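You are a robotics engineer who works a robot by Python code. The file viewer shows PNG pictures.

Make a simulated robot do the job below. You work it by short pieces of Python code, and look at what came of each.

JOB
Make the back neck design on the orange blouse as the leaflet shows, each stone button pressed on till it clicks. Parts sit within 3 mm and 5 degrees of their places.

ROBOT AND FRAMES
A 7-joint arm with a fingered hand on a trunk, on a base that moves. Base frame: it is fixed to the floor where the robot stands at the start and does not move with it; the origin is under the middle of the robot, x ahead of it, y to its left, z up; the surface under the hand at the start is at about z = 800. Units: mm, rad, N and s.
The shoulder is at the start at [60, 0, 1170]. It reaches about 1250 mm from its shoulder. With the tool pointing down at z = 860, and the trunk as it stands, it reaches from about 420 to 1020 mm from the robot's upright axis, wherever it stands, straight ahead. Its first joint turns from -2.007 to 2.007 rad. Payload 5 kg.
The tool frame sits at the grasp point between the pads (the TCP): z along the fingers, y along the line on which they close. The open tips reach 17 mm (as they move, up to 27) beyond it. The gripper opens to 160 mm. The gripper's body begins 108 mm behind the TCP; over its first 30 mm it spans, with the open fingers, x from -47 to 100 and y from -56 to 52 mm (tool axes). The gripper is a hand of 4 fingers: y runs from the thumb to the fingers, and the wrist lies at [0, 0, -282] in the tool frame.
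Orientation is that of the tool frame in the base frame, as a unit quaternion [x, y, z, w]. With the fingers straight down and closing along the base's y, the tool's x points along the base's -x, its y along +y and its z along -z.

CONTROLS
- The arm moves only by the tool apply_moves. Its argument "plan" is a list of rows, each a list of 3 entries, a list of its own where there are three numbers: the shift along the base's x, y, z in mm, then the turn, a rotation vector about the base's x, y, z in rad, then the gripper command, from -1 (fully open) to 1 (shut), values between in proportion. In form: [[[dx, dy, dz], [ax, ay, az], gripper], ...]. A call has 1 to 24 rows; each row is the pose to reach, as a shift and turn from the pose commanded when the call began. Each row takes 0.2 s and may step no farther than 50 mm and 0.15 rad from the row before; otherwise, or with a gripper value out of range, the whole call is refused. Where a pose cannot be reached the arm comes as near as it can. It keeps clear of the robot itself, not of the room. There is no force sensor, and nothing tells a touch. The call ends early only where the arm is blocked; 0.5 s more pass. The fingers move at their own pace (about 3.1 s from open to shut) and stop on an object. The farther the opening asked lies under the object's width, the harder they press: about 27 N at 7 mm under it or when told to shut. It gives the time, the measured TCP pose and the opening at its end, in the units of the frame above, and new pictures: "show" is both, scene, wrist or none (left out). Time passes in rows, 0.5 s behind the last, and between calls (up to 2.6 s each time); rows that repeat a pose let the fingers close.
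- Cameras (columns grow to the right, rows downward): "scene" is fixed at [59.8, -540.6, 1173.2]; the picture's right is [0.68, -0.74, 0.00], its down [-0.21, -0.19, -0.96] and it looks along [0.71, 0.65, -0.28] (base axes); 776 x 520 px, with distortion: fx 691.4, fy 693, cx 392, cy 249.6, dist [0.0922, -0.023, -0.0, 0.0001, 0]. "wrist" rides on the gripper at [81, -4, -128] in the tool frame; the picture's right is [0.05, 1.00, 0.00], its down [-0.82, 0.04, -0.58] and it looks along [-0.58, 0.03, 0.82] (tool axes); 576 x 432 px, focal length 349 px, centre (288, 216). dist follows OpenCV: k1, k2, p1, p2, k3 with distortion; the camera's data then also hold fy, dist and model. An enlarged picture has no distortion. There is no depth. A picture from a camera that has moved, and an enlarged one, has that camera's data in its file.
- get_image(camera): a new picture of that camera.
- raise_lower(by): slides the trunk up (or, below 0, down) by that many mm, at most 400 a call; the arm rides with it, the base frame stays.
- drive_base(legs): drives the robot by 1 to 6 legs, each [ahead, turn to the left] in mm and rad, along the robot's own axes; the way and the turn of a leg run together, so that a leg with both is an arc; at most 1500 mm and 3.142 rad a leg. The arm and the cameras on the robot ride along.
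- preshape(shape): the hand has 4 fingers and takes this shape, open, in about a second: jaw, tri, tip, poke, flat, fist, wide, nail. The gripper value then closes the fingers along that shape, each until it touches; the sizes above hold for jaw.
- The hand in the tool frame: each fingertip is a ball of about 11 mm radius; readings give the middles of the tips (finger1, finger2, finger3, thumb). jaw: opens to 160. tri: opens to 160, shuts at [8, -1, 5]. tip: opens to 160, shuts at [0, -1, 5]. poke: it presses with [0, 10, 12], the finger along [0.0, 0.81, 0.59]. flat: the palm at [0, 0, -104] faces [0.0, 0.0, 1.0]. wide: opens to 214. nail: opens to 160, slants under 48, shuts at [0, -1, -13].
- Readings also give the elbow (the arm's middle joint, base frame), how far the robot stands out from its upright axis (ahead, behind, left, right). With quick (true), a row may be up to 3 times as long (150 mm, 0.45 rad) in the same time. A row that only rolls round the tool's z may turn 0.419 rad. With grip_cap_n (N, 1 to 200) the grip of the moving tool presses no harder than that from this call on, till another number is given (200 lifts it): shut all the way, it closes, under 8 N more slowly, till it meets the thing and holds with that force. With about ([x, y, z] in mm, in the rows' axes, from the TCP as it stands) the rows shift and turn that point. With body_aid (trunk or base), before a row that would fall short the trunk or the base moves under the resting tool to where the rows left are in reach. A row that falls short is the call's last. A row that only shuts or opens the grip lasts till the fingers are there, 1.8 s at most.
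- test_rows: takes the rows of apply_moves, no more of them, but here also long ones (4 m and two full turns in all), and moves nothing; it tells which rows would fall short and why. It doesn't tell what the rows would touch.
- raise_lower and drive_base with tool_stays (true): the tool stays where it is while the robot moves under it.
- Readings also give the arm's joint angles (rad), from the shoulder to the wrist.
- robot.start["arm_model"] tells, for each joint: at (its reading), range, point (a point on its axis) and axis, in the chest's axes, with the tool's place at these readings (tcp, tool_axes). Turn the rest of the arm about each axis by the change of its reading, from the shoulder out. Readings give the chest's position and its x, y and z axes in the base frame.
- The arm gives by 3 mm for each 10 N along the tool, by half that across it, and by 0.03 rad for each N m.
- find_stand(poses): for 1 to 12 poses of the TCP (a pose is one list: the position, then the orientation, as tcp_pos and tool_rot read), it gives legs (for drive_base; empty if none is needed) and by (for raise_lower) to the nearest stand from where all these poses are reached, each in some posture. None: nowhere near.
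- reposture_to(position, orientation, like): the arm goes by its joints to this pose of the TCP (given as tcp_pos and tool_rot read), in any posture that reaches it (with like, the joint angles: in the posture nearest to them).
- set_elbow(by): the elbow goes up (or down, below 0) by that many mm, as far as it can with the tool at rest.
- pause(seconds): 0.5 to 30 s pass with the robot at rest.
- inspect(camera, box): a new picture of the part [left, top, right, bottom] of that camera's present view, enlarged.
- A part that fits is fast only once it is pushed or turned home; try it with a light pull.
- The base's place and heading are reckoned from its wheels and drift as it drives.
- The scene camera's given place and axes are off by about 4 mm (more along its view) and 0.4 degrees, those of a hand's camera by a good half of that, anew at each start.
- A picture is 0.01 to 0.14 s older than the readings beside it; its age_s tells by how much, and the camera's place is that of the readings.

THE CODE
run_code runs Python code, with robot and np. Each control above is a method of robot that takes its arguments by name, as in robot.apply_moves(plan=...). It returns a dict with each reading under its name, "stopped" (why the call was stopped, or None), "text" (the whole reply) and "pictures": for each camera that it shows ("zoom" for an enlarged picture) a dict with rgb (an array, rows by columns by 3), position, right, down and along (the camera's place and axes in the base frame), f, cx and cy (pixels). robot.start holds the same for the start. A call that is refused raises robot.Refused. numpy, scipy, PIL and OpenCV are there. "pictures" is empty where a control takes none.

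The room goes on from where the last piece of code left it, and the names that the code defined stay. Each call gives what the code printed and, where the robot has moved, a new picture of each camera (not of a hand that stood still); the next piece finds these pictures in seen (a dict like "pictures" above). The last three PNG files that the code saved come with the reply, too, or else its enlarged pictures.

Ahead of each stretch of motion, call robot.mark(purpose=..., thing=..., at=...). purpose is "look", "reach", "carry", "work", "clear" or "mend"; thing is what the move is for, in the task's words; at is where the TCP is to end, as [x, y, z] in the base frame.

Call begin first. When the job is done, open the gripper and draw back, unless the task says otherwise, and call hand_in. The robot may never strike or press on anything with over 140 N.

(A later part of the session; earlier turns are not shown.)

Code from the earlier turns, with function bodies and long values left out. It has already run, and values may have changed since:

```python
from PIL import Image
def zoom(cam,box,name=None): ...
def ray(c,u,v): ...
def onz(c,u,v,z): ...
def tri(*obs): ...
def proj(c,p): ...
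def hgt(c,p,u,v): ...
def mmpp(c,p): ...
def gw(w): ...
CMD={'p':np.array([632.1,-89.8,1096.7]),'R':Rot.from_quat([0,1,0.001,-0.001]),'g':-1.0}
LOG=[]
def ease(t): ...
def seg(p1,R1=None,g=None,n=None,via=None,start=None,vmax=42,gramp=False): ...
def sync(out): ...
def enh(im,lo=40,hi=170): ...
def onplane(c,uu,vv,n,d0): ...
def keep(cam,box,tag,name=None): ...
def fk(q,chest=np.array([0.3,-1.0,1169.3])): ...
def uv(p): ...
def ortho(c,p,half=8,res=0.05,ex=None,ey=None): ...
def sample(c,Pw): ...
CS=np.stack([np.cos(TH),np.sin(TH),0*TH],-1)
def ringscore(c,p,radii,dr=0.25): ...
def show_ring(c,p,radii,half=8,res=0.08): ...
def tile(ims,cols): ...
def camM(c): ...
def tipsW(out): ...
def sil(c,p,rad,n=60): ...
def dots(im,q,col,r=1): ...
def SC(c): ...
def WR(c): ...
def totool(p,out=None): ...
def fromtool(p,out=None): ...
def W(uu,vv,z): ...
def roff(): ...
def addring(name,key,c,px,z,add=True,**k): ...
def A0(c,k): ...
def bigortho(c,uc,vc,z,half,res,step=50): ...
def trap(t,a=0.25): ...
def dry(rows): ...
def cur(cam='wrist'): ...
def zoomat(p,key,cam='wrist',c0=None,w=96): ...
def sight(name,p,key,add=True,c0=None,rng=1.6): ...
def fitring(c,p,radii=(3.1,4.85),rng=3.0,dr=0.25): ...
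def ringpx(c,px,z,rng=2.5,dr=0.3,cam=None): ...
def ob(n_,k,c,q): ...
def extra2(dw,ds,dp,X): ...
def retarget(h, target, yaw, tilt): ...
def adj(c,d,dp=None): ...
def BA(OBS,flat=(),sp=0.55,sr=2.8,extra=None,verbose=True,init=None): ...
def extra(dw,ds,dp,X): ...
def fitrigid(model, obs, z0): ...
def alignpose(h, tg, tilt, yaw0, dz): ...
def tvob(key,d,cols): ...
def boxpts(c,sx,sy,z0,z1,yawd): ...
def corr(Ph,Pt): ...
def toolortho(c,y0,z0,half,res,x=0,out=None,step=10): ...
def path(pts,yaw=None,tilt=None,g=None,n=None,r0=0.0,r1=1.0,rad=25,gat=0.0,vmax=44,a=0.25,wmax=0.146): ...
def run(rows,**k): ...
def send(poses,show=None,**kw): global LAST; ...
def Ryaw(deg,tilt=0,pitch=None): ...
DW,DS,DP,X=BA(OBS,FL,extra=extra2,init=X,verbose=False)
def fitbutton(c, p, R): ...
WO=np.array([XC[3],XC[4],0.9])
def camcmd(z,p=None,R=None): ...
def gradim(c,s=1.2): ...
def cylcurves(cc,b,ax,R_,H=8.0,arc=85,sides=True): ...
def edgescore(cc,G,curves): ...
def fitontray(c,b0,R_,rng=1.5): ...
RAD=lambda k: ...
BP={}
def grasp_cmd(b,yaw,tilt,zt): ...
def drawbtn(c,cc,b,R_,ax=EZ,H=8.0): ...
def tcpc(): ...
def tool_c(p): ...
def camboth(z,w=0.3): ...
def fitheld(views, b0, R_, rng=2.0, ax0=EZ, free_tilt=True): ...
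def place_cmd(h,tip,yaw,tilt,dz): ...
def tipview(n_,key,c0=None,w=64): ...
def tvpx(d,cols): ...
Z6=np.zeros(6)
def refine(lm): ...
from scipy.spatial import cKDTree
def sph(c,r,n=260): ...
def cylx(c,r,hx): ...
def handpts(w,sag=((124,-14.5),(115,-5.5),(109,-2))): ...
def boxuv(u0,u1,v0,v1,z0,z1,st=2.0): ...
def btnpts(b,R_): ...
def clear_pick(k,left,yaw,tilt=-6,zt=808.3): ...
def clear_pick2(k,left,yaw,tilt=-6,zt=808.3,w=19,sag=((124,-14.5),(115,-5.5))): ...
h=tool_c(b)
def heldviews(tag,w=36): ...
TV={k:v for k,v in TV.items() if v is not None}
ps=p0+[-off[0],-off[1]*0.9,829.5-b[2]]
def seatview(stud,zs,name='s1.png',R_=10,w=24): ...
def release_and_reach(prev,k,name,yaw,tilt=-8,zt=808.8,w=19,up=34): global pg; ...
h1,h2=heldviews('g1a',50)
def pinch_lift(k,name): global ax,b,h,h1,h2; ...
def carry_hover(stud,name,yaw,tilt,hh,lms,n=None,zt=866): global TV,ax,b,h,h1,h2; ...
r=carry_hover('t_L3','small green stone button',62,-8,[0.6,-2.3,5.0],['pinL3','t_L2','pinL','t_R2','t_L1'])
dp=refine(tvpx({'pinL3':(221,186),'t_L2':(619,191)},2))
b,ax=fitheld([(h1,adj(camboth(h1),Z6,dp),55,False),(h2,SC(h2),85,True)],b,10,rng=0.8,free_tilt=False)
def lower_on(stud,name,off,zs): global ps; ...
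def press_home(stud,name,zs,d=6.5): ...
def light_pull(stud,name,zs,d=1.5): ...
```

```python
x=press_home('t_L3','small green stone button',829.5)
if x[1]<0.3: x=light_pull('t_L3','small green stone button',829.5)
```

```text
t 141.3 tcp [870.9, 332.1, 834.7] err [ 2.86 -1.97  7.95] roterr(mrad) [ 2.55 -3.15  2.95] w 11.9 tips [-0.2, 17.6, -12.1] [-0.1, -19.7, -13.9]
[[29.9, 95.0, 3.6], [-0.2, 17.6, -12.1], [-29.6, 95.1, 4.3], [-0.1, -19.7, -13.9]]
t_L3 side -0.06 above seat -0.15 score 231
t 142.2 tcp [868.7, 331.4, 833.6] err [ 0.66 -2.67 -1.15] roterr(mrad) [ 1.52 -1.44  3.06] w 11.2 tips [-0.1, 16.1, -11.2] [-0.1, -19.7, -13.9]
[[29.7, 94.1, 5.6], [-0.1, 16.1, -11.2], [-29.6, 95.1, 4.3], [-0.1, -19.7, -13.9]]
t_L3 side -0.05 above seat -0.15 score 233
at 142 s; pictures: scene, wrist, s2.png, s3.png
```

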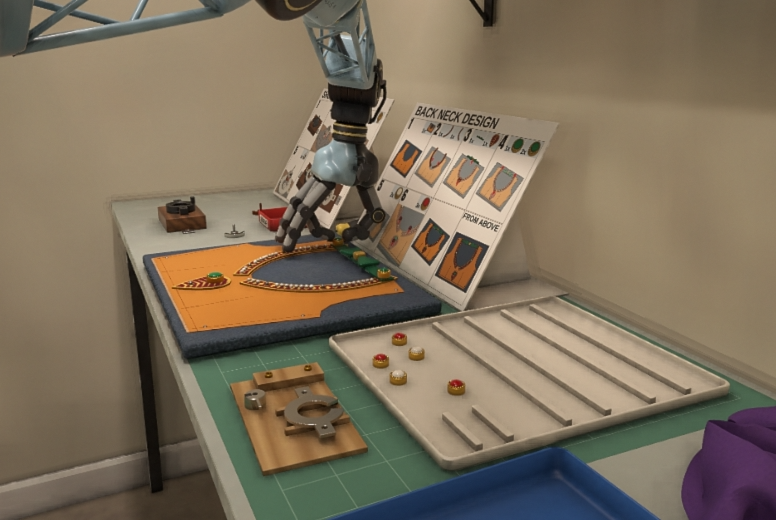

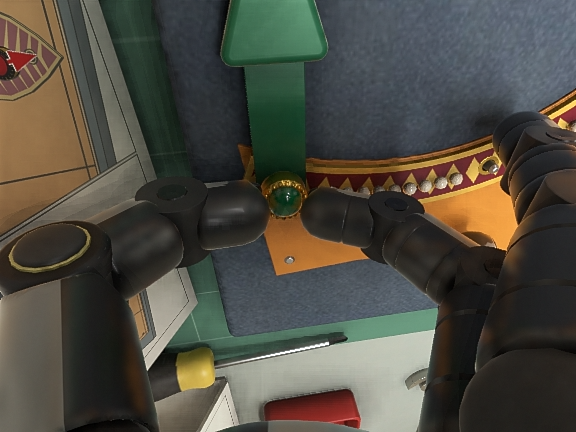

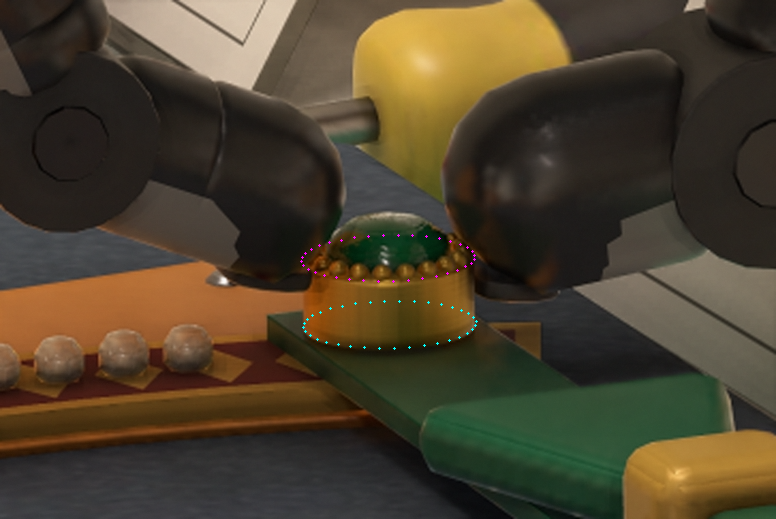

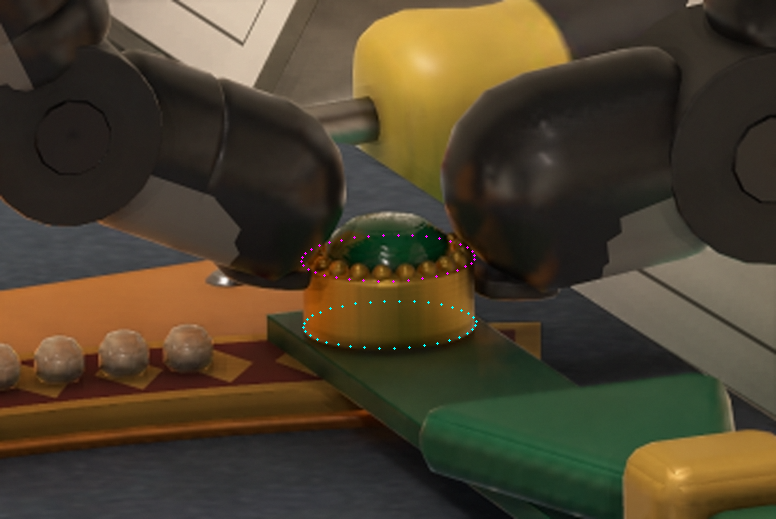

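```python
left=['W1','W2','R1','R2','R3']
z2=keep('scene',[345,322,485,416],'S')
for k in left:
    b_,s=fitontray(z2,BP[k],10);print(k,b_-BP[k],round(s));BP[k]=b_
print('W1');clear_pick2('W1',left,[10,20,25,30,35],-8,808.8)
print('W2');clear_pick2('W2',left[1:],[-20,-10,0,10,20,30,40,50],-8,808.8)
print({k:np.round(uv(X[k]),1) for k in X if k.startswith('t_')})
for k in ['t_L2','t_R2','t_L1','t_R1','t_leaf_lo']:
    d=X[k]-np.array([59.8,-540.6,1173.2]);print(k,np.degrees(np.arctan2(d[1],d[0])))
zoom('scene',[165,230,405,310],'s1.png');
```

```text
W1 [-0.01 -0.02  0.  ] 313
W2 [-0.   -0.01  0.  ] 302
R1 [-0.  0.  0.] 312
R2 [-0. -0.  0.] 304
R3 [-0.15 -0.14  0.  ] 286
W1
10 pinch 12.7 [609. 252. 813.] spare 0.4 [580. 330. 823.] low 804.1 819.5
20 pinch 10.2 [677. 173. 812.] spare 0.3 [560. 322. 823.] low 804.1 819.5
25 pinch 7.6 [677. 179. 812.] spare 4.3 [552. 322. 823.] low 804.1 819.5
30 pinch 5.4 [677. 183. 812.] spare 6.8 [496. 242. 830.] low 804.1 819.5
35 pinch 3.8 [677. 189. 812.] spare 1.2 [496. 242. 822.] low 804.1 819.5
W2
-20 pinch 7.2 [568. 205. 816.] spare 5.5 [534. 276. 814.] low 804.1 819.5
-10 pinch 8.4 [565. 201. 813.] spare 9.4 [574. 292. 814.] low 804.1 819.5
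0 pinch 3.6 [607. 114. 812.] spare 3.7 [496. 242. 830.] low 804.1 819.5
10 pinch 0.6 [612. 118. 813.] spare 0.4 [472. 242. 826.] low 804.1 819.5
20 pinch 0.9 [609. 117. 813.] spare 0.4 [464. 228. 830.] low 804.1 819.5
30 pinch 0.7 [609. 118. 812.] spare 0.8 [452. 200. 826.] low 804.1 819.5
40 pinch 0.7 [614. 123. 812.] spare 0.7 [492. 242. 830.] low 804.1 819.5
50 pinch 4.6 [536. 168. 814.] spare 0.4 [460. 232. 830.] low 804.1 819.5
{'t_L1': array([506.5, 591.8, 830.6]), 't_L2': array([577.7, 640.6, 830.5]), 't_L3': array([678.3, 640. , 833.3]), 't_R1': array([506.8, 488.7, 830.5]), 't_R2': array([578.1, 440.2, 830.6]), 't_R3': array([678.7, 440.9, 833.3]), 't_leaf_hi': array([440.5, 540.2, 830.6]), 't_leaf_lo': array([404.6, 540.1, 830.6])}
t_L2 51.72603065329232
t_R2 48.47982864323064
t_L1 54.614496901437334
t_R1 53.277115968043866
t_leaf_lo 59.522192787087086
at 142 s; pictures: s1.png
```

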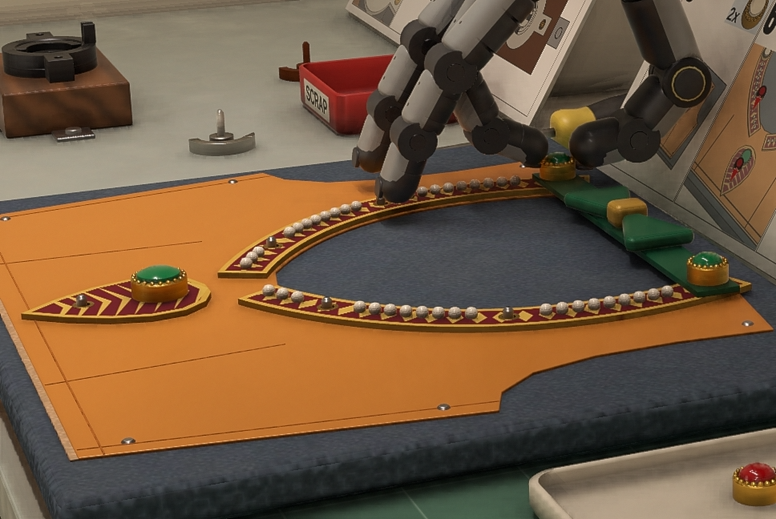

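```python
def arc3(a,b_,c,ext=42):
    A=np.array([[*2*(b_-a)[:2]],[*2*(c-a)[:2]]]);o=np.linalg.solve(A,[b_[:2]@b_[:2]-a[:2]@a[:2],c[:2]@c[:2]-a[:2]@a[:2]]);Rr=np.linalg.norm(a[:2]-o)
    an=np.unwrap([np.arctan2(*(p[:2]-o)[::-1]) for p in (a,b_,c)]);s=np.sign(an[2]-an[0])
    t=np.arange(an[0]-s*ext/Rr,an[2],s*1.0/Rr);return o,Rr,t
BEADS=[];BANDP=[]
for s_ in 'LR':
    P3=[X['t_%s%d'%(s_,i)] for i in (1,2,3)];o,Rr,t=arc3(*P3)
    C=np.c_[o[0]+Rr*np.cos(t),o[1]+Rr*np.sin(t),np.full(len(t),828.8)]
    ok=np.min([np.linalg.norm(C[:,:2]-p[:2],axis=1) for p in P3],axis=0)>18.5
    BEADS.append(C[ok])
    for dr in np.arange(-11,11.1,1):BANDP.append(np.c_[o[0]+(Rr+dr)*np.cos(t),o[1]+(Rr+dr)*np.sin(t),np.full(len(t),826.2)])
BEADS=np.vstack(BEADS);BANDP=np.vstack(BANDP)
c=keep('scene',[225,232,405,302],'bd');im=c['rgb'].copy();dots(im,proj(SC(c),BEADS[::3]),(0,255,0),1);Image.fromarray(im).save('s1.png')
PLACED={'t_leaf_hi':(826.3,13),'t_R3':(829.4,10),'t_L3':(829.4,10)}
def clear_place(stud,yaws,tilt=-8,hh=(0.5,-2.3,4.8),zs=826.3):
    O=np.vstack([btnpts(np.r_[X[k][:2],z_],R_) for k,(z_,R_) in PLACED.items() if k!=stud]+[X[k]+CS*2.3-[0,0,dz] for k in X if k.startswith('t_') and k!=stud for dz in (0,2)])
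    TO=cKDTree(O);TB=cKDTree(BEADS);TP=cKDTree(BANDP)
    for y_ in yaws:
        Rn=Ryaw(y_,tilt);t=np.r_[X[stud][:2],zs]-Rn.apply(hh)
        H1,S=handpts(19,((124,-14.5),(110,-3),(94.5,5.5)));H2,_=handpts(11);H=t+Rn.apply(np.vstack([H1,H2]));S=t+Rn.apply(S)
        print(stud,y_,'pinch: beads %.1f btn %.1f band %.1f | spare: beads %.1f btn %.1f band %.1f'%(TB.query(H)[0].min()-2.7,TO.query(H)[0].min(),TP.query(H)[0].min(),TB.query(S)[0].min()-2.7,TO.query(S)[0].min(),TP.query(S)[0].min()),'low',np.round([H[:,2].min(),S[:,2].min()],1))
clear_place('t_L2',[20,28,36,44]);clear_place('t_R2',[-10,-4,2,8,14])
PL0=dict(PLACED);PLACED.update(t_L2=(826.3,10),t_R2=(826.3,10))
clear_place('t_L1',[20,30,40,50,60,70]);clear_place('t_R1',[-30,-10,40,50,60,70,80]);clear_place('t_leaf_lo',[-20,0,10,20,30,40])
PLACED=PL0
```

```text
t_L2 20 pinch: beads 6.5 btn 50.2 band 2.4 | spare: beads 71.9 btn 88.1 band 64.1 low [826.7 828.3]
t_L2 28 pinch: beads 5.1 btn 42.1 band 1.7 | spare: beads 65.5 btn 77.0 band 57.8 low [826.7 828.3]
t_L2 36 pinch: beads 3.4 btn 35.1 band 1.1 | spare: beads 58.0 btn 65.6 band 50.3 low [826.7 828.3]
t_L2 44 pinch: beads 1.5 btn 28.5 band 0.5 | spare: beads 49.4 btn 53.9 band 41.9 low [826.7 828.3]
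t_R2 -10 pinch: beads 6.5 btn 51.9 band 2.4 | spare: beads 28.2 btn 32.3 band 21.4 low [826.7 828.3]
t_R2 -4 pinch: beads 5.5 btn 47.8 band 1.8 | spare: beads 18.1 btn 23.5 band 12.1 low [826.7 828.3]
t_R2 2 pinch: beads 4.2 btn 44.1 band 1.1 | spare: beads 8.6 btn 15.3 band 4.7 low [826.7 828.3]
t_R2 8 pinch: beads 2.9 btn 41.1 band 1.1 | spare: beads 0.6 btn 8.3 band 2.1 low [826.7 828.3]
t_R2 14 pinch: beads 1.5 btn 39.1 band 0.7 | spare: beads -1.9 btn 4.2 band 2.1 low [826.7 828.3]
t_L1 20 pinch: beads 10.8 btn 56.7 band 3.5 | spare: beads 81.7 btn 81.0 band 73.9 low [826.7 828.3]
t_L1 30 pinch: beads 11.1 btn 58.7 band 3.8 | spare: beads 84.1 btn 67.5 band 76.2 low [826.7 828.3]
t_L1 40 pinch: beads 9.1 btn 52.1 band 3.2 | spare: beads 79.7 btn 53.5 band 71.8 low [826.7 828.3]
t_L1 50 pinch: beads 7.2 btn 43.9 band 2.5 | spare: beads 73.4 btn 39.1 band 65.6 low [826.7 828.3]
t_L1 60 pinch: beads 5.4 btn 33.9 band 1.7 | spare: beads 66.3 btn 23.2 band 58.8 low [826.7 828.3]
t_L1 70 pinch: beads 3.1 btn 24.2 band 0.7 | spare: beads 59.8 btn 8.5 band 53.1 low [826.7 828.3]
t_R1 -30 pinch: beads 4.6 btn 50.7 band 1.1 | spare: beads 2.7 btn 6.2 band 2.2 low [826.7 828.3]
t_R1 -10 pinch: beads -0.5 btn 35.3 band 0.5 | spare: beads 6.4 btn 1.2 band 2.1 low [826.7 828.3]
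t_R1 40 pinch: beads -2.4 btn 15.1 band 0.5 | spare: beads 36.4 btn 0.6 band 30.0 low [826.7 828.3]
t_R1 50 pinch: beads 0.1 btn 15.1 band 0.5 | spare: beads 48.1 btn 0.4 band 42.7 low [826.7 828.3]
t_R1 60 pinch: beads 2.9 btn 20.8 band 0.5 | spare: beads 56.6 btn 3.5 band 50.7 low [826.7 828.3]
t_R1 70 pinch: beads 5.3 btn 29.8 band 1.1 | spare: beads 62.8 btn 14.0 band 55.6 low [826.7 828.3]
t_R1 80 pinch: beads 7.3 btn 39.9 band 2.4 | spare: beads 69.6 btn 30.2 band 61.8 low [826.7 828.3]
t_leaf_lo -20 pinch: beads 64.5 btn 15.2 band 57.4 | spare: beads 75.7 btn 74.0 band 67.0 low [826.7 828.3]
t_leaf_lo 0 pinch: beads 51.2 btn 9.1 band 43.2 | spare: beads 105.1 btn 86.0 band 97.2 low [826.7 828.3]
t_leaf_lo 10 pinch: beads 42.1 btn 6.0 band 34.4 | spare: beads 118.2 btn 91.5 band 110.2 low [826.7 828.3]
t_leaf_lo 20 pinch: beads 32.6 btn 2.4 band 25.5 | spare: beads 129.8 btn 96.6 band 121.7 low [826.7 828.3]
t_leaf_lo 30 pinch: beads 24.2 btn 0.2 band 18.1 | spare: beads 139.4 btn 101.0 band 131.4 low [826.7 828.3]
t_leaf_lo 40 pinch: beads 18.9 btn 0.1 band 15.6 | spare: beads 147.5 btn 104.8 band 139.5 low [826.7 828.3]
at 142 s; pictures: s1.png
```

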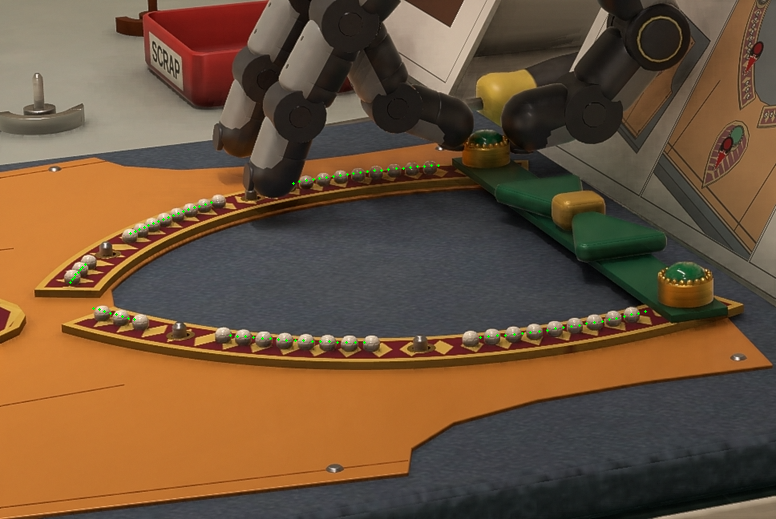

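```python
r=release_and_reach('small green stone button','W1','white stone button',27)
def atgrasp(k):
    global h1,h2
    h1,h2=heldviews(k+'a',50)
    Image.fromarray(drawbtn(h1,camboth(h1),BP[k],10)).save('w.png');Image.fromarray(drawbtn(h2,SC(h2),BP[k],10)).save('s1.png')
atgrasp('W1');print(r['elbow'])
```

```text
t 143.9 tcp [869.0, 332.4, 838.5] err [ 0.96 -1.67  0.75] roterr(mrad) [0.5  0.27 3.18] w 18.0 tips [0.9, 19.8, -11.0] [-0.5, -22.0, -14.5]
18
t 148.0 tcp [647.4, -42.5, 808.5] err [ 0.69 -3.38  0.6 ] roterr(mrad) [ 8.69 -0.57 -0.07] w 18.3 tips [0.9, 19.8, -11.0] [-0.5, -22.0, -14.5]
[[29.0, 124.4, -15.0], [0.9, 19.8, -11.0], [-30.1, 125.0, -15.0], [-0.5, -22.0, -14.5]]
[415.8, -206.3, 1455.4]
at 148 s; pictures: scene, wrist, w.png, s1.png
```

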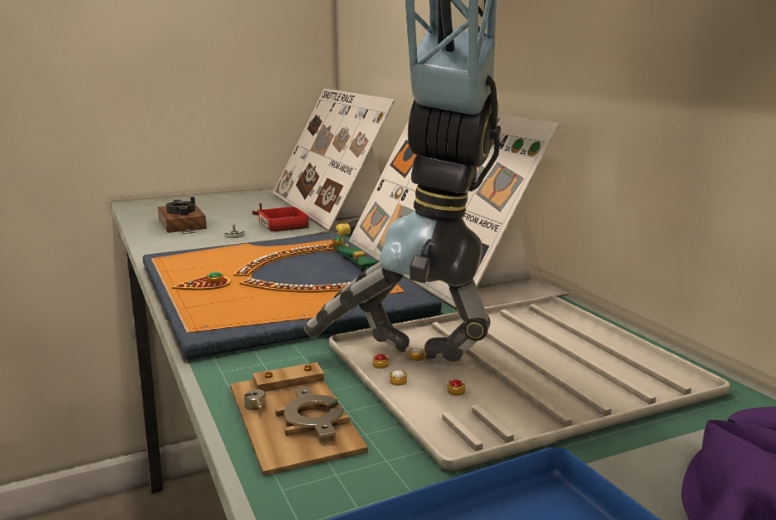

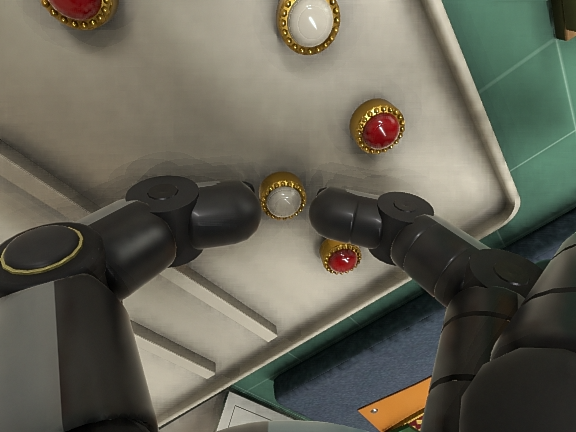

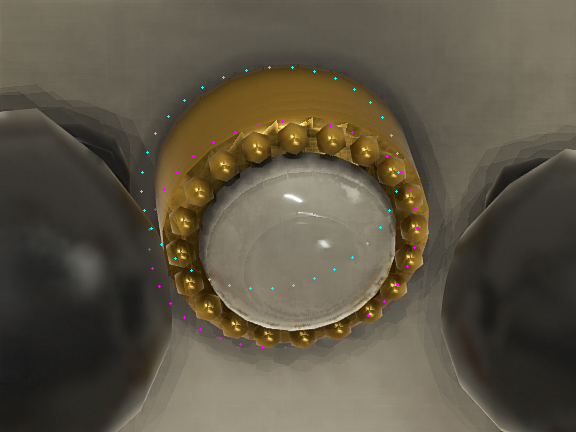

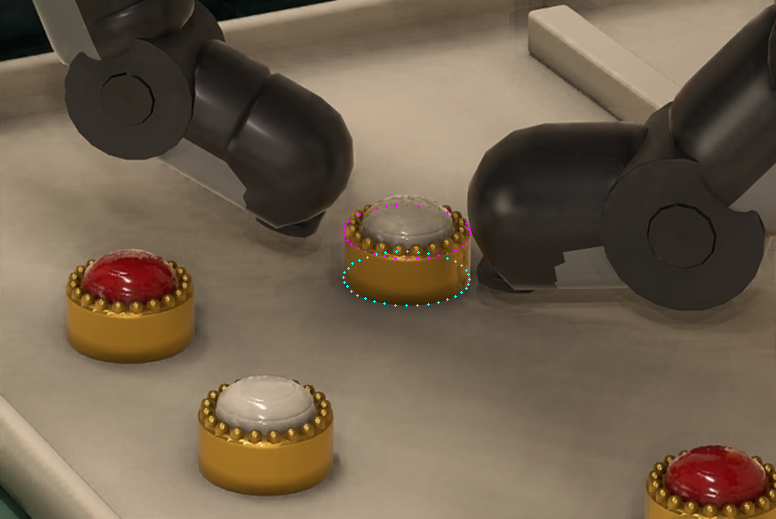

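```python
r=pinch_lift('W1','white stone button')
if 10<r['grip_width']<12.8 and np.linalg.norm(h-[0.5,-2.3,4.8])<1.6:
    r=carry_hover('t_L2','white stone button',27,-8,0.5*h+0.5*np.array([0.5,-2.3,4.8]),['t_L1','pinL3','pinL','t_R1'],zt=862)
```

```text
t 150.3 tcp [649.4, -41.7, 848.6] err [ 2.69 -2.58  0.7 ] roterr(mrad) [ 8.69 -0.57 -0.07] w 10.1 tips [0.0, 14.2, -10.9] [0.1, -19.6, -13.8]
[[29.7, 94.9, 4.4], [0.0, 14.2, -10.9], [-30.4, 95.1, 4.0], [0.1, -19.6, -13.8]]
score 354.4 shift [ 0.62  0.03 -0.39] axis deg [-0.09  0.03] tool [ 0.18 -3.23  5.29]
16 every row is in reach
t 153.8 tcp [778.2, 372.2, 840.4] err [ 2.63 -2.02  1.9 ] roterr(mrad) [ 4.81 -1.5  -0.01] w 10.0 tips [0.0, 14.2, -10.9] [0.0, -19.5, -12.8]
[[29.7, 94.9, 4.4], [0.0, 14.2, -10.9], [-30.4, 95.1, 4.0], [0.0, -19.5, -12.8]]
score 469.1 shift [ 0.22  0.55 -0.86] axis deg [-0.   -0.08] tool [-0.1  -2.49  5.96]
button - stud [0.22 0.55 2.64]
['pinL3', 'pinL']
at 154 s; pictures: scene, wrist, w.png, s1.png, tv.png
```

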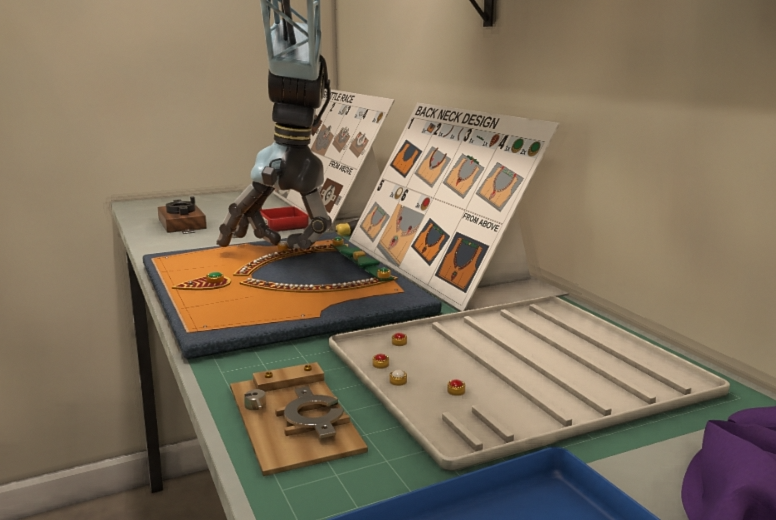

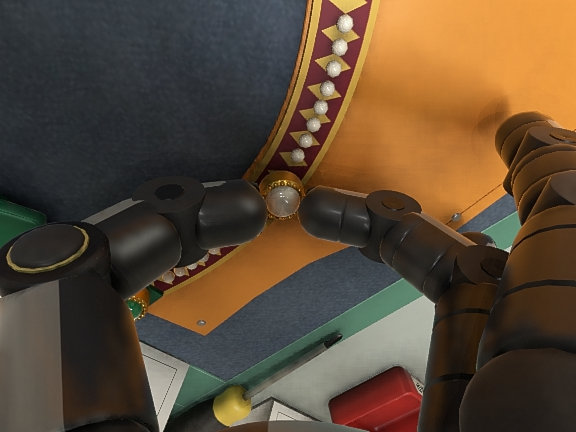

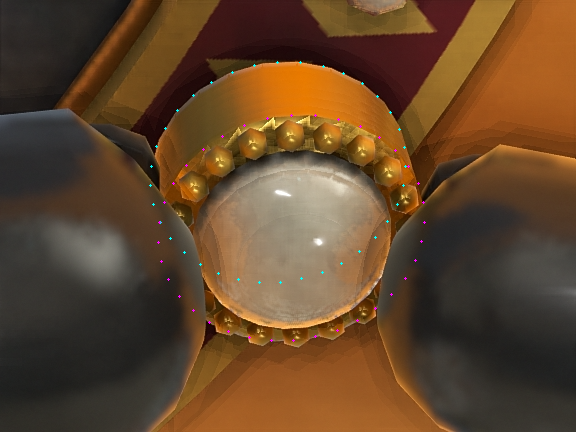

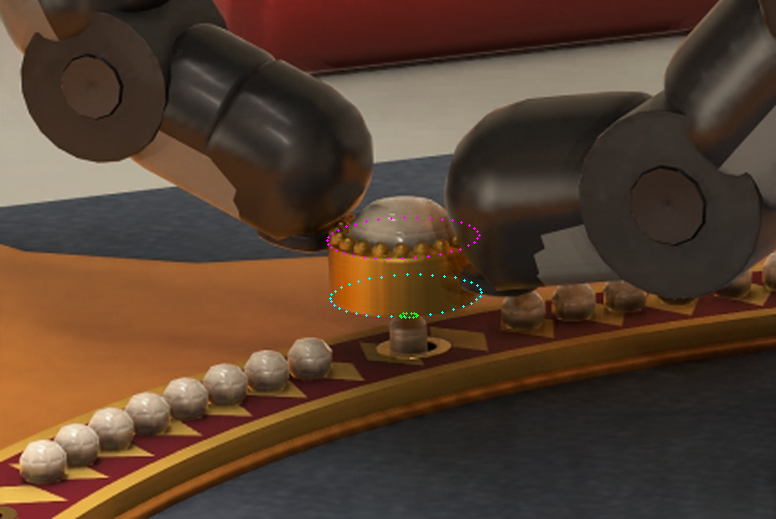

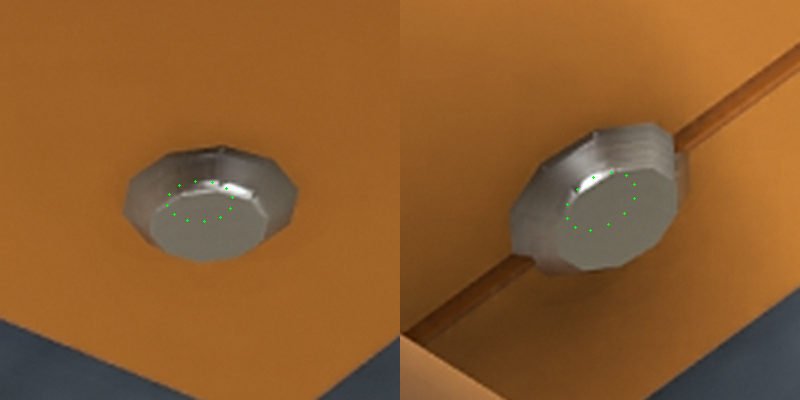

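```python
dp=refine(tvpx({'pinL3':(209,226),'pinL':(618,220)},2))
b,ax=fitheld([(h1,adj(camboth(h1),Z6,dp),55,False),(h2,SC(h2),85,True)],b,10,rng=0.8,free_tilt=False)
print('button - stud',b-X['t_L2'])
```

```text
pose fix [-0.14 -0.35 -0.67 -0.35  0.78 -0.59] res [-0.02 -0.05 -0.01 -0.  ]
score 468.7 shift [-0.53 -0.67  0.25] axis deg [-0.01 -0.12] tool [ 0.68 -2.81  5.65]
button - stud [-0.32 -0.12  2.89]
at 154 s; pictures: none, as the robot has not moved
```

```python
def seat(stud,name,off,zs=826.4):
    x=lower_on(stud,name,off,zs)
    if x[1]<2.0 and abs(x[0])<0.8:
        x=press_home(stud,name,zs)
        if x[1]<0.3: x=light_pull(stud,name,zs)
    return x
x=seat('t_L2','white stone button',[-0.2,0.0])
```

```text
t 154.8 tcp [777.4, 373.7, 834.3] err [ 1.63 -0.52  2.81] roterr(mrad) [ 6.75 -1.03 -0.04] w 10.0 tips [0.0, 14.2, -10.9] [0.0, -19.5, -12.8]
[[29.7, 94.9, 4.4], [0.0, 14.2, -10.9], [-30.4, 95.1, 4.0], [0.0, -19.5, -12.8]]
t_L2 side 0.32 above seat 0.82 score 222
t 155.5 tcp [777.7, 371.2, 831.4] err [ 1.93 -3.02  6.41] roterr(mrad) [ 3.34 -3.9  -0.11] w 10.1 tips [0.1, 15.4, -11.0] [-0.9, -20.6, -14.0]
[[30.1, 95.9, 4.5], [0.1, 15.4, -11.0], [-30.4, 96.4, 4.3], [-0.9, -20.6, -14.0]]
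t_L2 side -0.07 above seat -0.10 score 203
t 156.4 tcp [776.8, 372.8, 832.4] err [ 1.03 -1.42 -0.59] roterr(mrad) [ 2.41 -0.02  0.16] w 9.1 tips [0.2, 16.6, -9.7] [-0.5, -20.7, -13.6]
[[30.5, 93.0, 5.3], [0.2, 16.6, -9.7], [-30.1, 93.7, 3.7], [-0.5, -20.7, -13.6]]
t_L2 side -0.07 above seat -0.10 score 204
at 156 s; pictures: scene, wrist, s1.png, s2.png, s3.png
```

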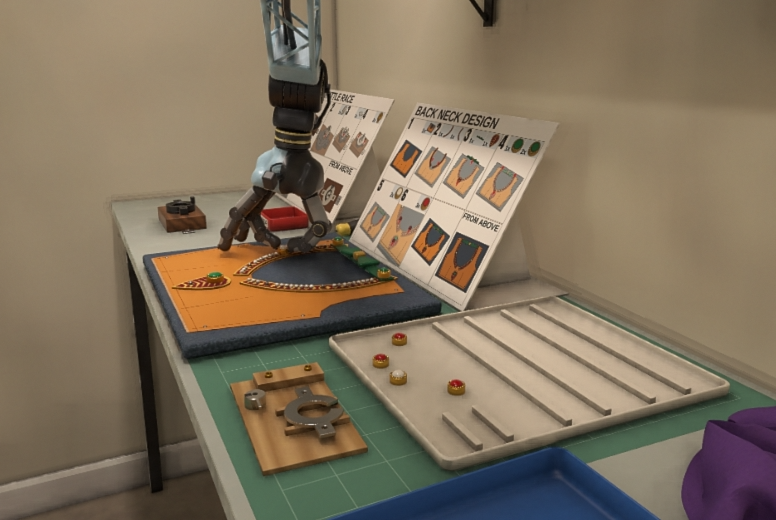

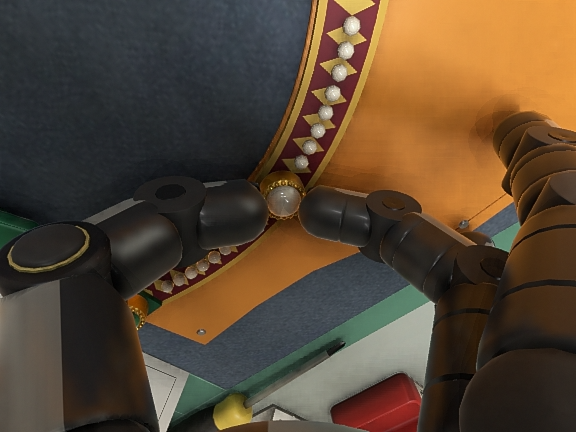

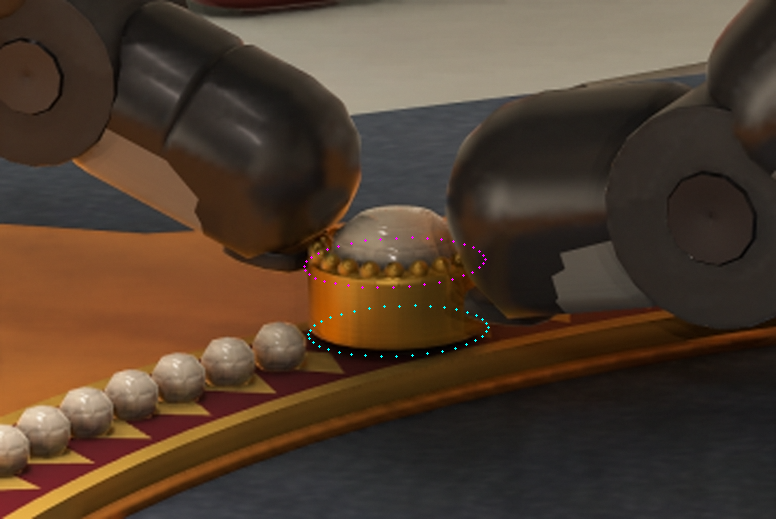

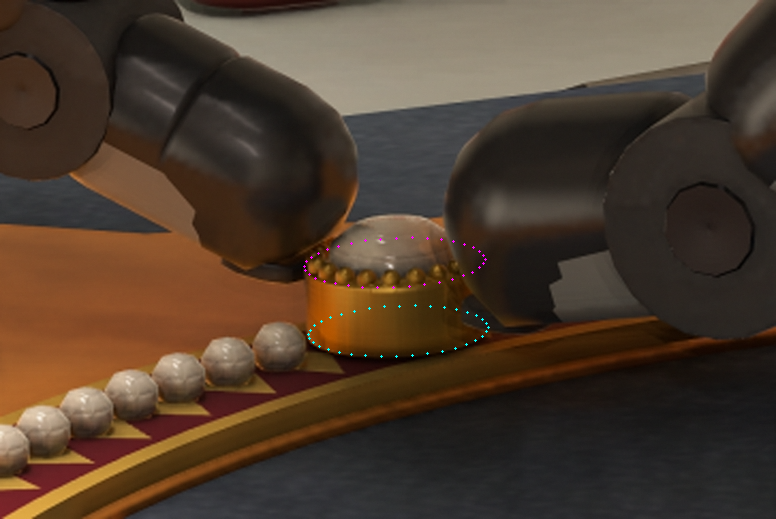

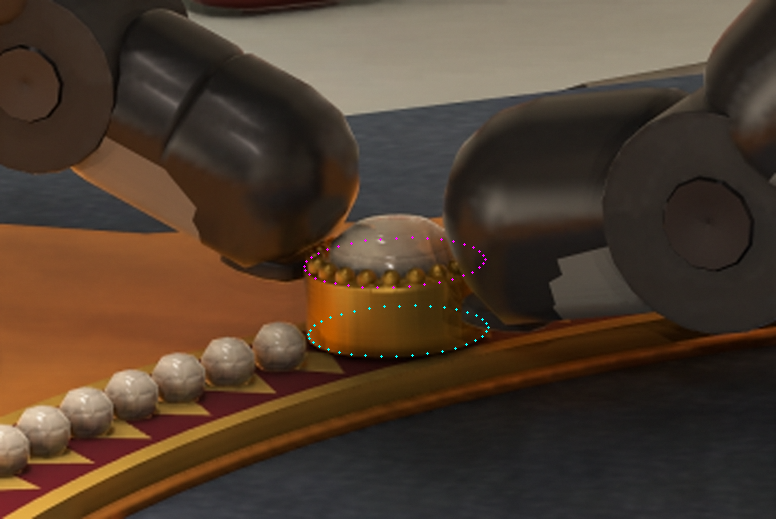

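```python
PLACED['t_L2']=(826.3,10)
z2=keep('scene',[345,322,485,416],'S')
for k in ['W2','R1','R2','R3']:
    b_,s=fitontray(z2,BP[k],10);print(k,b_-BP[k],round(s));BP[k]=b_
r=release_and_reach('white stone button','W2','white stone button',-8)
atgrasp('W2');seatview('t_L2',826.4,'s2.png');
```

```text
W2 [-0.01 -0.01  0.  ] 291
R1 [ 0. -0.  0.] 307
R2 [ 0. -0.  0.] 290
R3 [-0.    0.01  0.  ] 284
t 157.9 tcp [777.0, 371.9, 836.8] err [ 1.23 -2.32  0.81] roterr(mrad) [ 6.75 -1.03 -0.04] w 19.3 tips [0.0, 20.1, -10.6] [0.2, -22.2, -14.1]
19
t 162.2 tcp [587.2, -67.1, 808.2] err [ 1.84 -2.04  0.3 ] roterr(mrad) [-1.45 -4.25  0.85] w 19.3 tips [0.0, 20.1, -10.6] [0.2, -22.2, -14.1]
[[29.7, 125.1, -15.6], [0.0, 20.1, -10.6], [-30.1, 123.5, -14.0], [0.2, -22.2, -14.1]]
t_L2 side -0.10 above seat -0.71 score 290
at 162 s; pictures: scene, wrist, w.png, s1.png, s2.png
```

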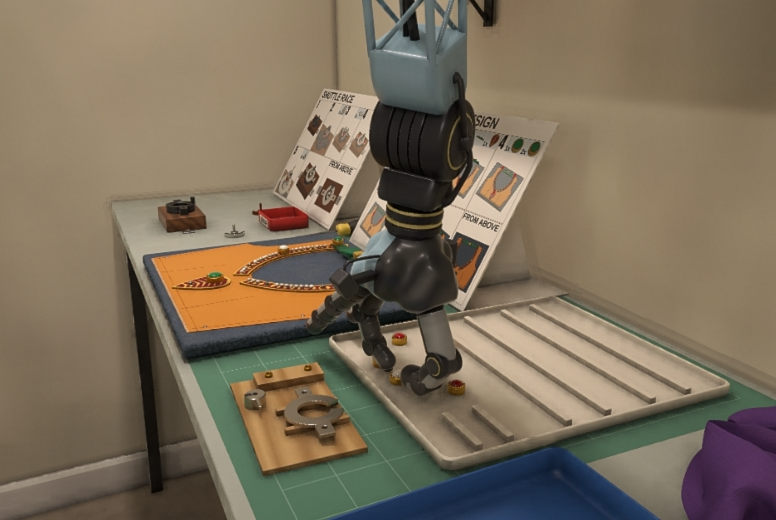

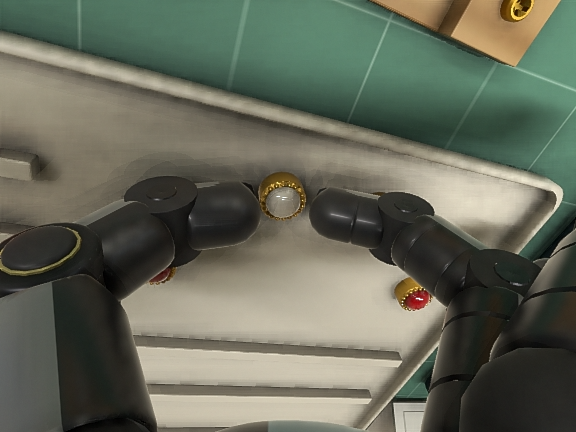

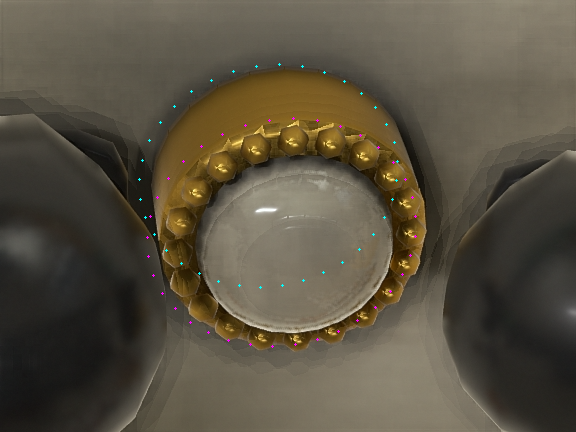

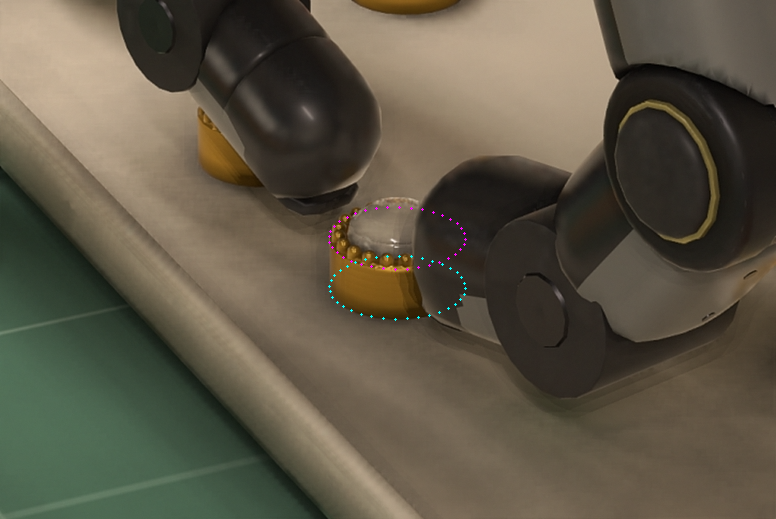

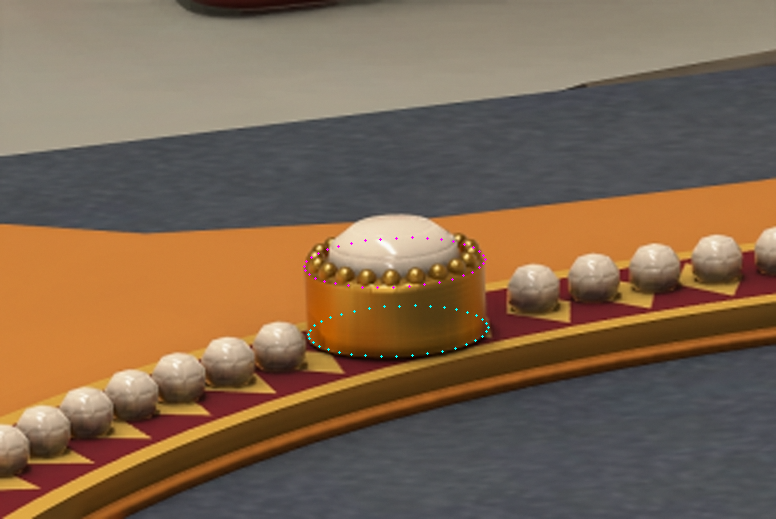

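```python
r=pinch_lift('W2','white stone button')
if 9.3<r['grip_width']<12.8 and np.linalg.norm(h-[0.5,-2.3,4.8])<2.2:
    r=carry_hover('t_R2','white stone button',1,-8,0.35*h+0.65*np.array([0.5,-2.4,5.0]),['t_R1','pinR','t_L1','pin2','t_leaf_lo'],zt=858)
```

```text
t 164.5 tcp [586.3, -67.4, 849.1] err [ 0.94 -2.34  1.2 ] roterr(mrad) [-1.45 -4.25  0.85] w 11.0 tips [0.2, 15.5, -11.8] [-0.4, -18.8, -13.5]
[[30.0, 94.5, 3.7], [0.2, 15.5, -11.8], [-30.7, 98.7, 3.8], [-0.4, -18.8, -13.5]]
score 334.5 shift [ 1.97  0.9  -1.88] axis deg [-0.04  0.08] tool [-1.28 -2.24  6.94]
at 164 s; pictures: scene, wrist, w.png, s1.png
```

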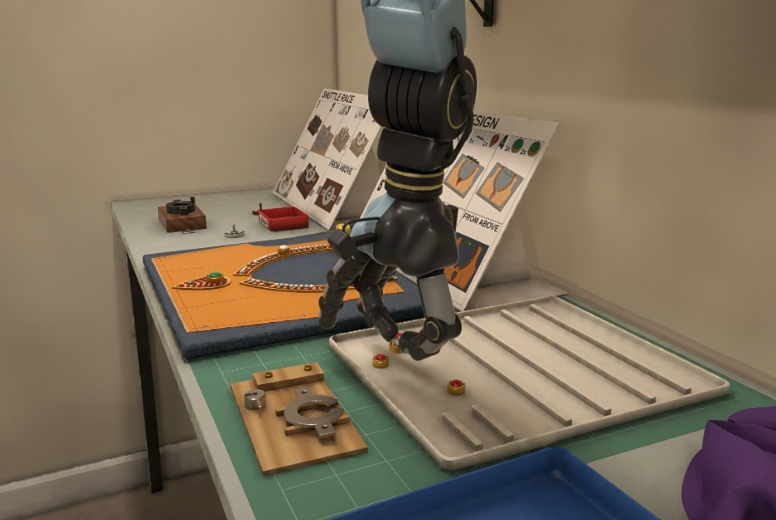

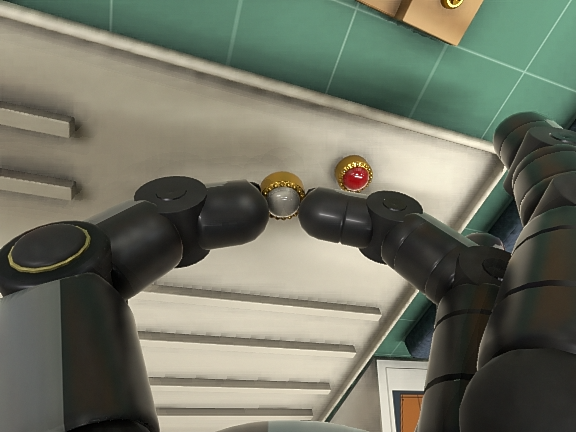

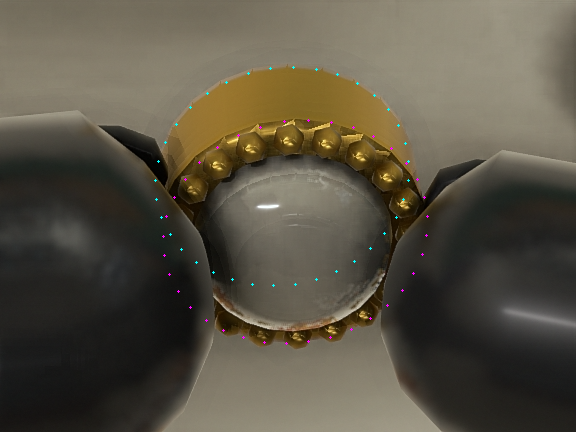

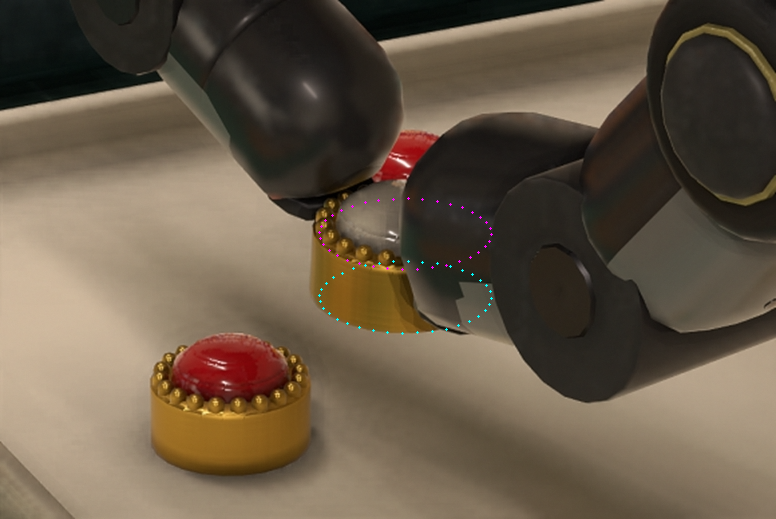

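```python
_cyl=cylcurves
def cylcurves(cc,b,ax,R_,H=8.0,arc=85,sides=True):
    if not isinstance(arc,tuple): return _cyl(cc,b,ax,R_,H,arc,sides)
    d=cc['position']-b;e1=d-ax*(d@ax);e1/=np.linalg.norm(e1);e2=np.cross(ax,e1)
    t=np.radians(np.linspace(arc[0],arc[1],41));o=[b+R_*(np.cos(t)[:,None]*e1+np.sin(t)[:,None]*e2)]
    o.append(b+(-1 if -arc[0]>arc[1] else 1)*R_*e2+np.linspace(0.5,H-0.5,14)[:,None]*ax);return o
b,ax=fitheld([(h1,camboth(h1),55,False),(h2,SC(h2),(-85,5),True)],BP['W2']+[0,0,40],10,free_tilt=False)
b_,ax_=fitheld([(h1,camboth(h1),55,False),(h2,SC(h2),(-85,5),True)],BP['W2']+[0,0,40],10,free_tilt=True)
h=tool_c(b)
Image.fromarray(drawbtn(h1,camboth(h1),b_,10,ax_)).save('w.png');Image.fromarray(drawbtn(h2,SC(h2),b_,10,ax_)).save('s1.png')
```

```text
score 335.5 shift [ 1.93  0.95 -1.87] axis deg [-0.06  0.06] tool [-1.24 -2.19  6.93]
score 340.7 shift [ 1.93  0.9  -1.37] axis deg [-3.28  0.15] tool [-1.25 -2.17  6.43]
at 164 s; pictures: w.png, s1.png
```

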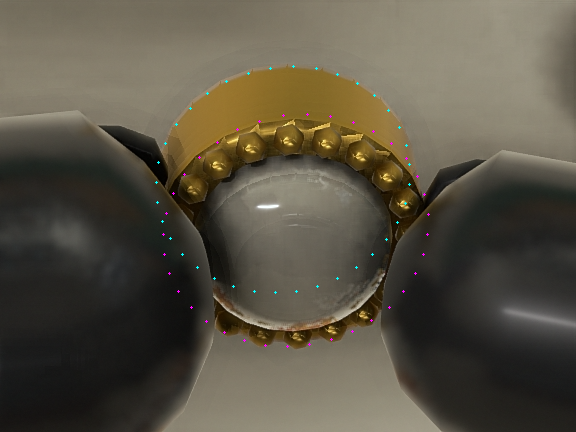

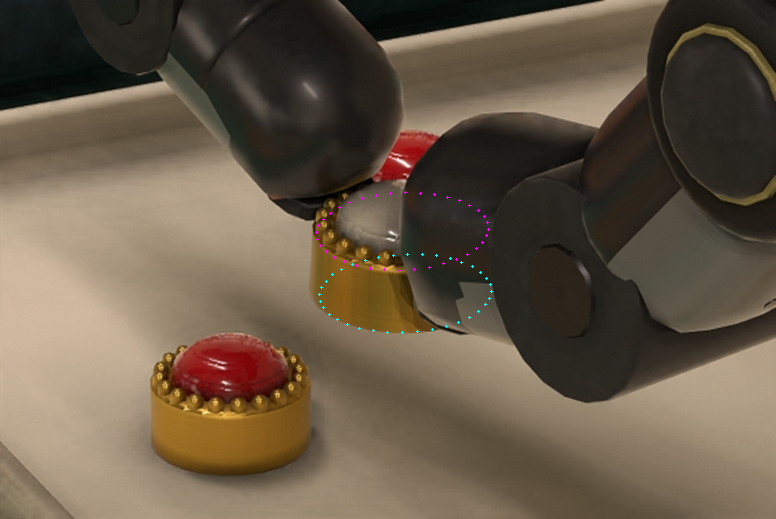

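```python
r=carry_hover('t_R2','white stone button',0,-7,[0.4,-2.5,5.3],['t_R1','pinR','t_L1','pin2','t_leaf_lo'],zt=858)
b,ax=fitheld([(h1,camboth(h1),55,False),(h2,SC(h2),(-85,5),True)],tcpc()+CMD['R'].apply(h),10,rng=1.2,free_tilt=False)
print('button - stud',b-X['t_R2'])
im=drawbtn(h2,SC(h2),b,10,ax);dots(im,proj(SC(h2),X['t_R2']+CS[::6]*1.1),(0,255,0),1);Image.fromarray(im).save('s1.png')
```

```text
11 every row is in reach
t 166.9 tcp [702.2, 185.9, 840.7] err [ 1.91 -2.83  1.94] roterr(mrad) [-0.08 -0.12  2.  ] w 11.0 tips [0.2, 15.5, -11.8] [-0.4, -18.8, -13.5]
[[30.0, 94.5, 3.7], [0.2, 15.5, -11.8], [-30.7, 98.7, 3.8], [-0.4, -18.8, -13.5]]
score 450.7 shift [ 0.94  0.77 -1.43] axis deg [ 0.11 -0.06] tool [-0.54 -1.91  6.81]
button - stud [0.94 0.77 2.07]
['t_R1', 'pinR']
score 441.1 shift [-0.27  0.51  0.86] axis deg [ 0.12 -0.38] tool [ 0.67 -1.89  4.51]
button - stud [-0.27  0.51  4.36]
at 167 s; pictures: scene, wrist, w.png, tv.png, s1.png
```

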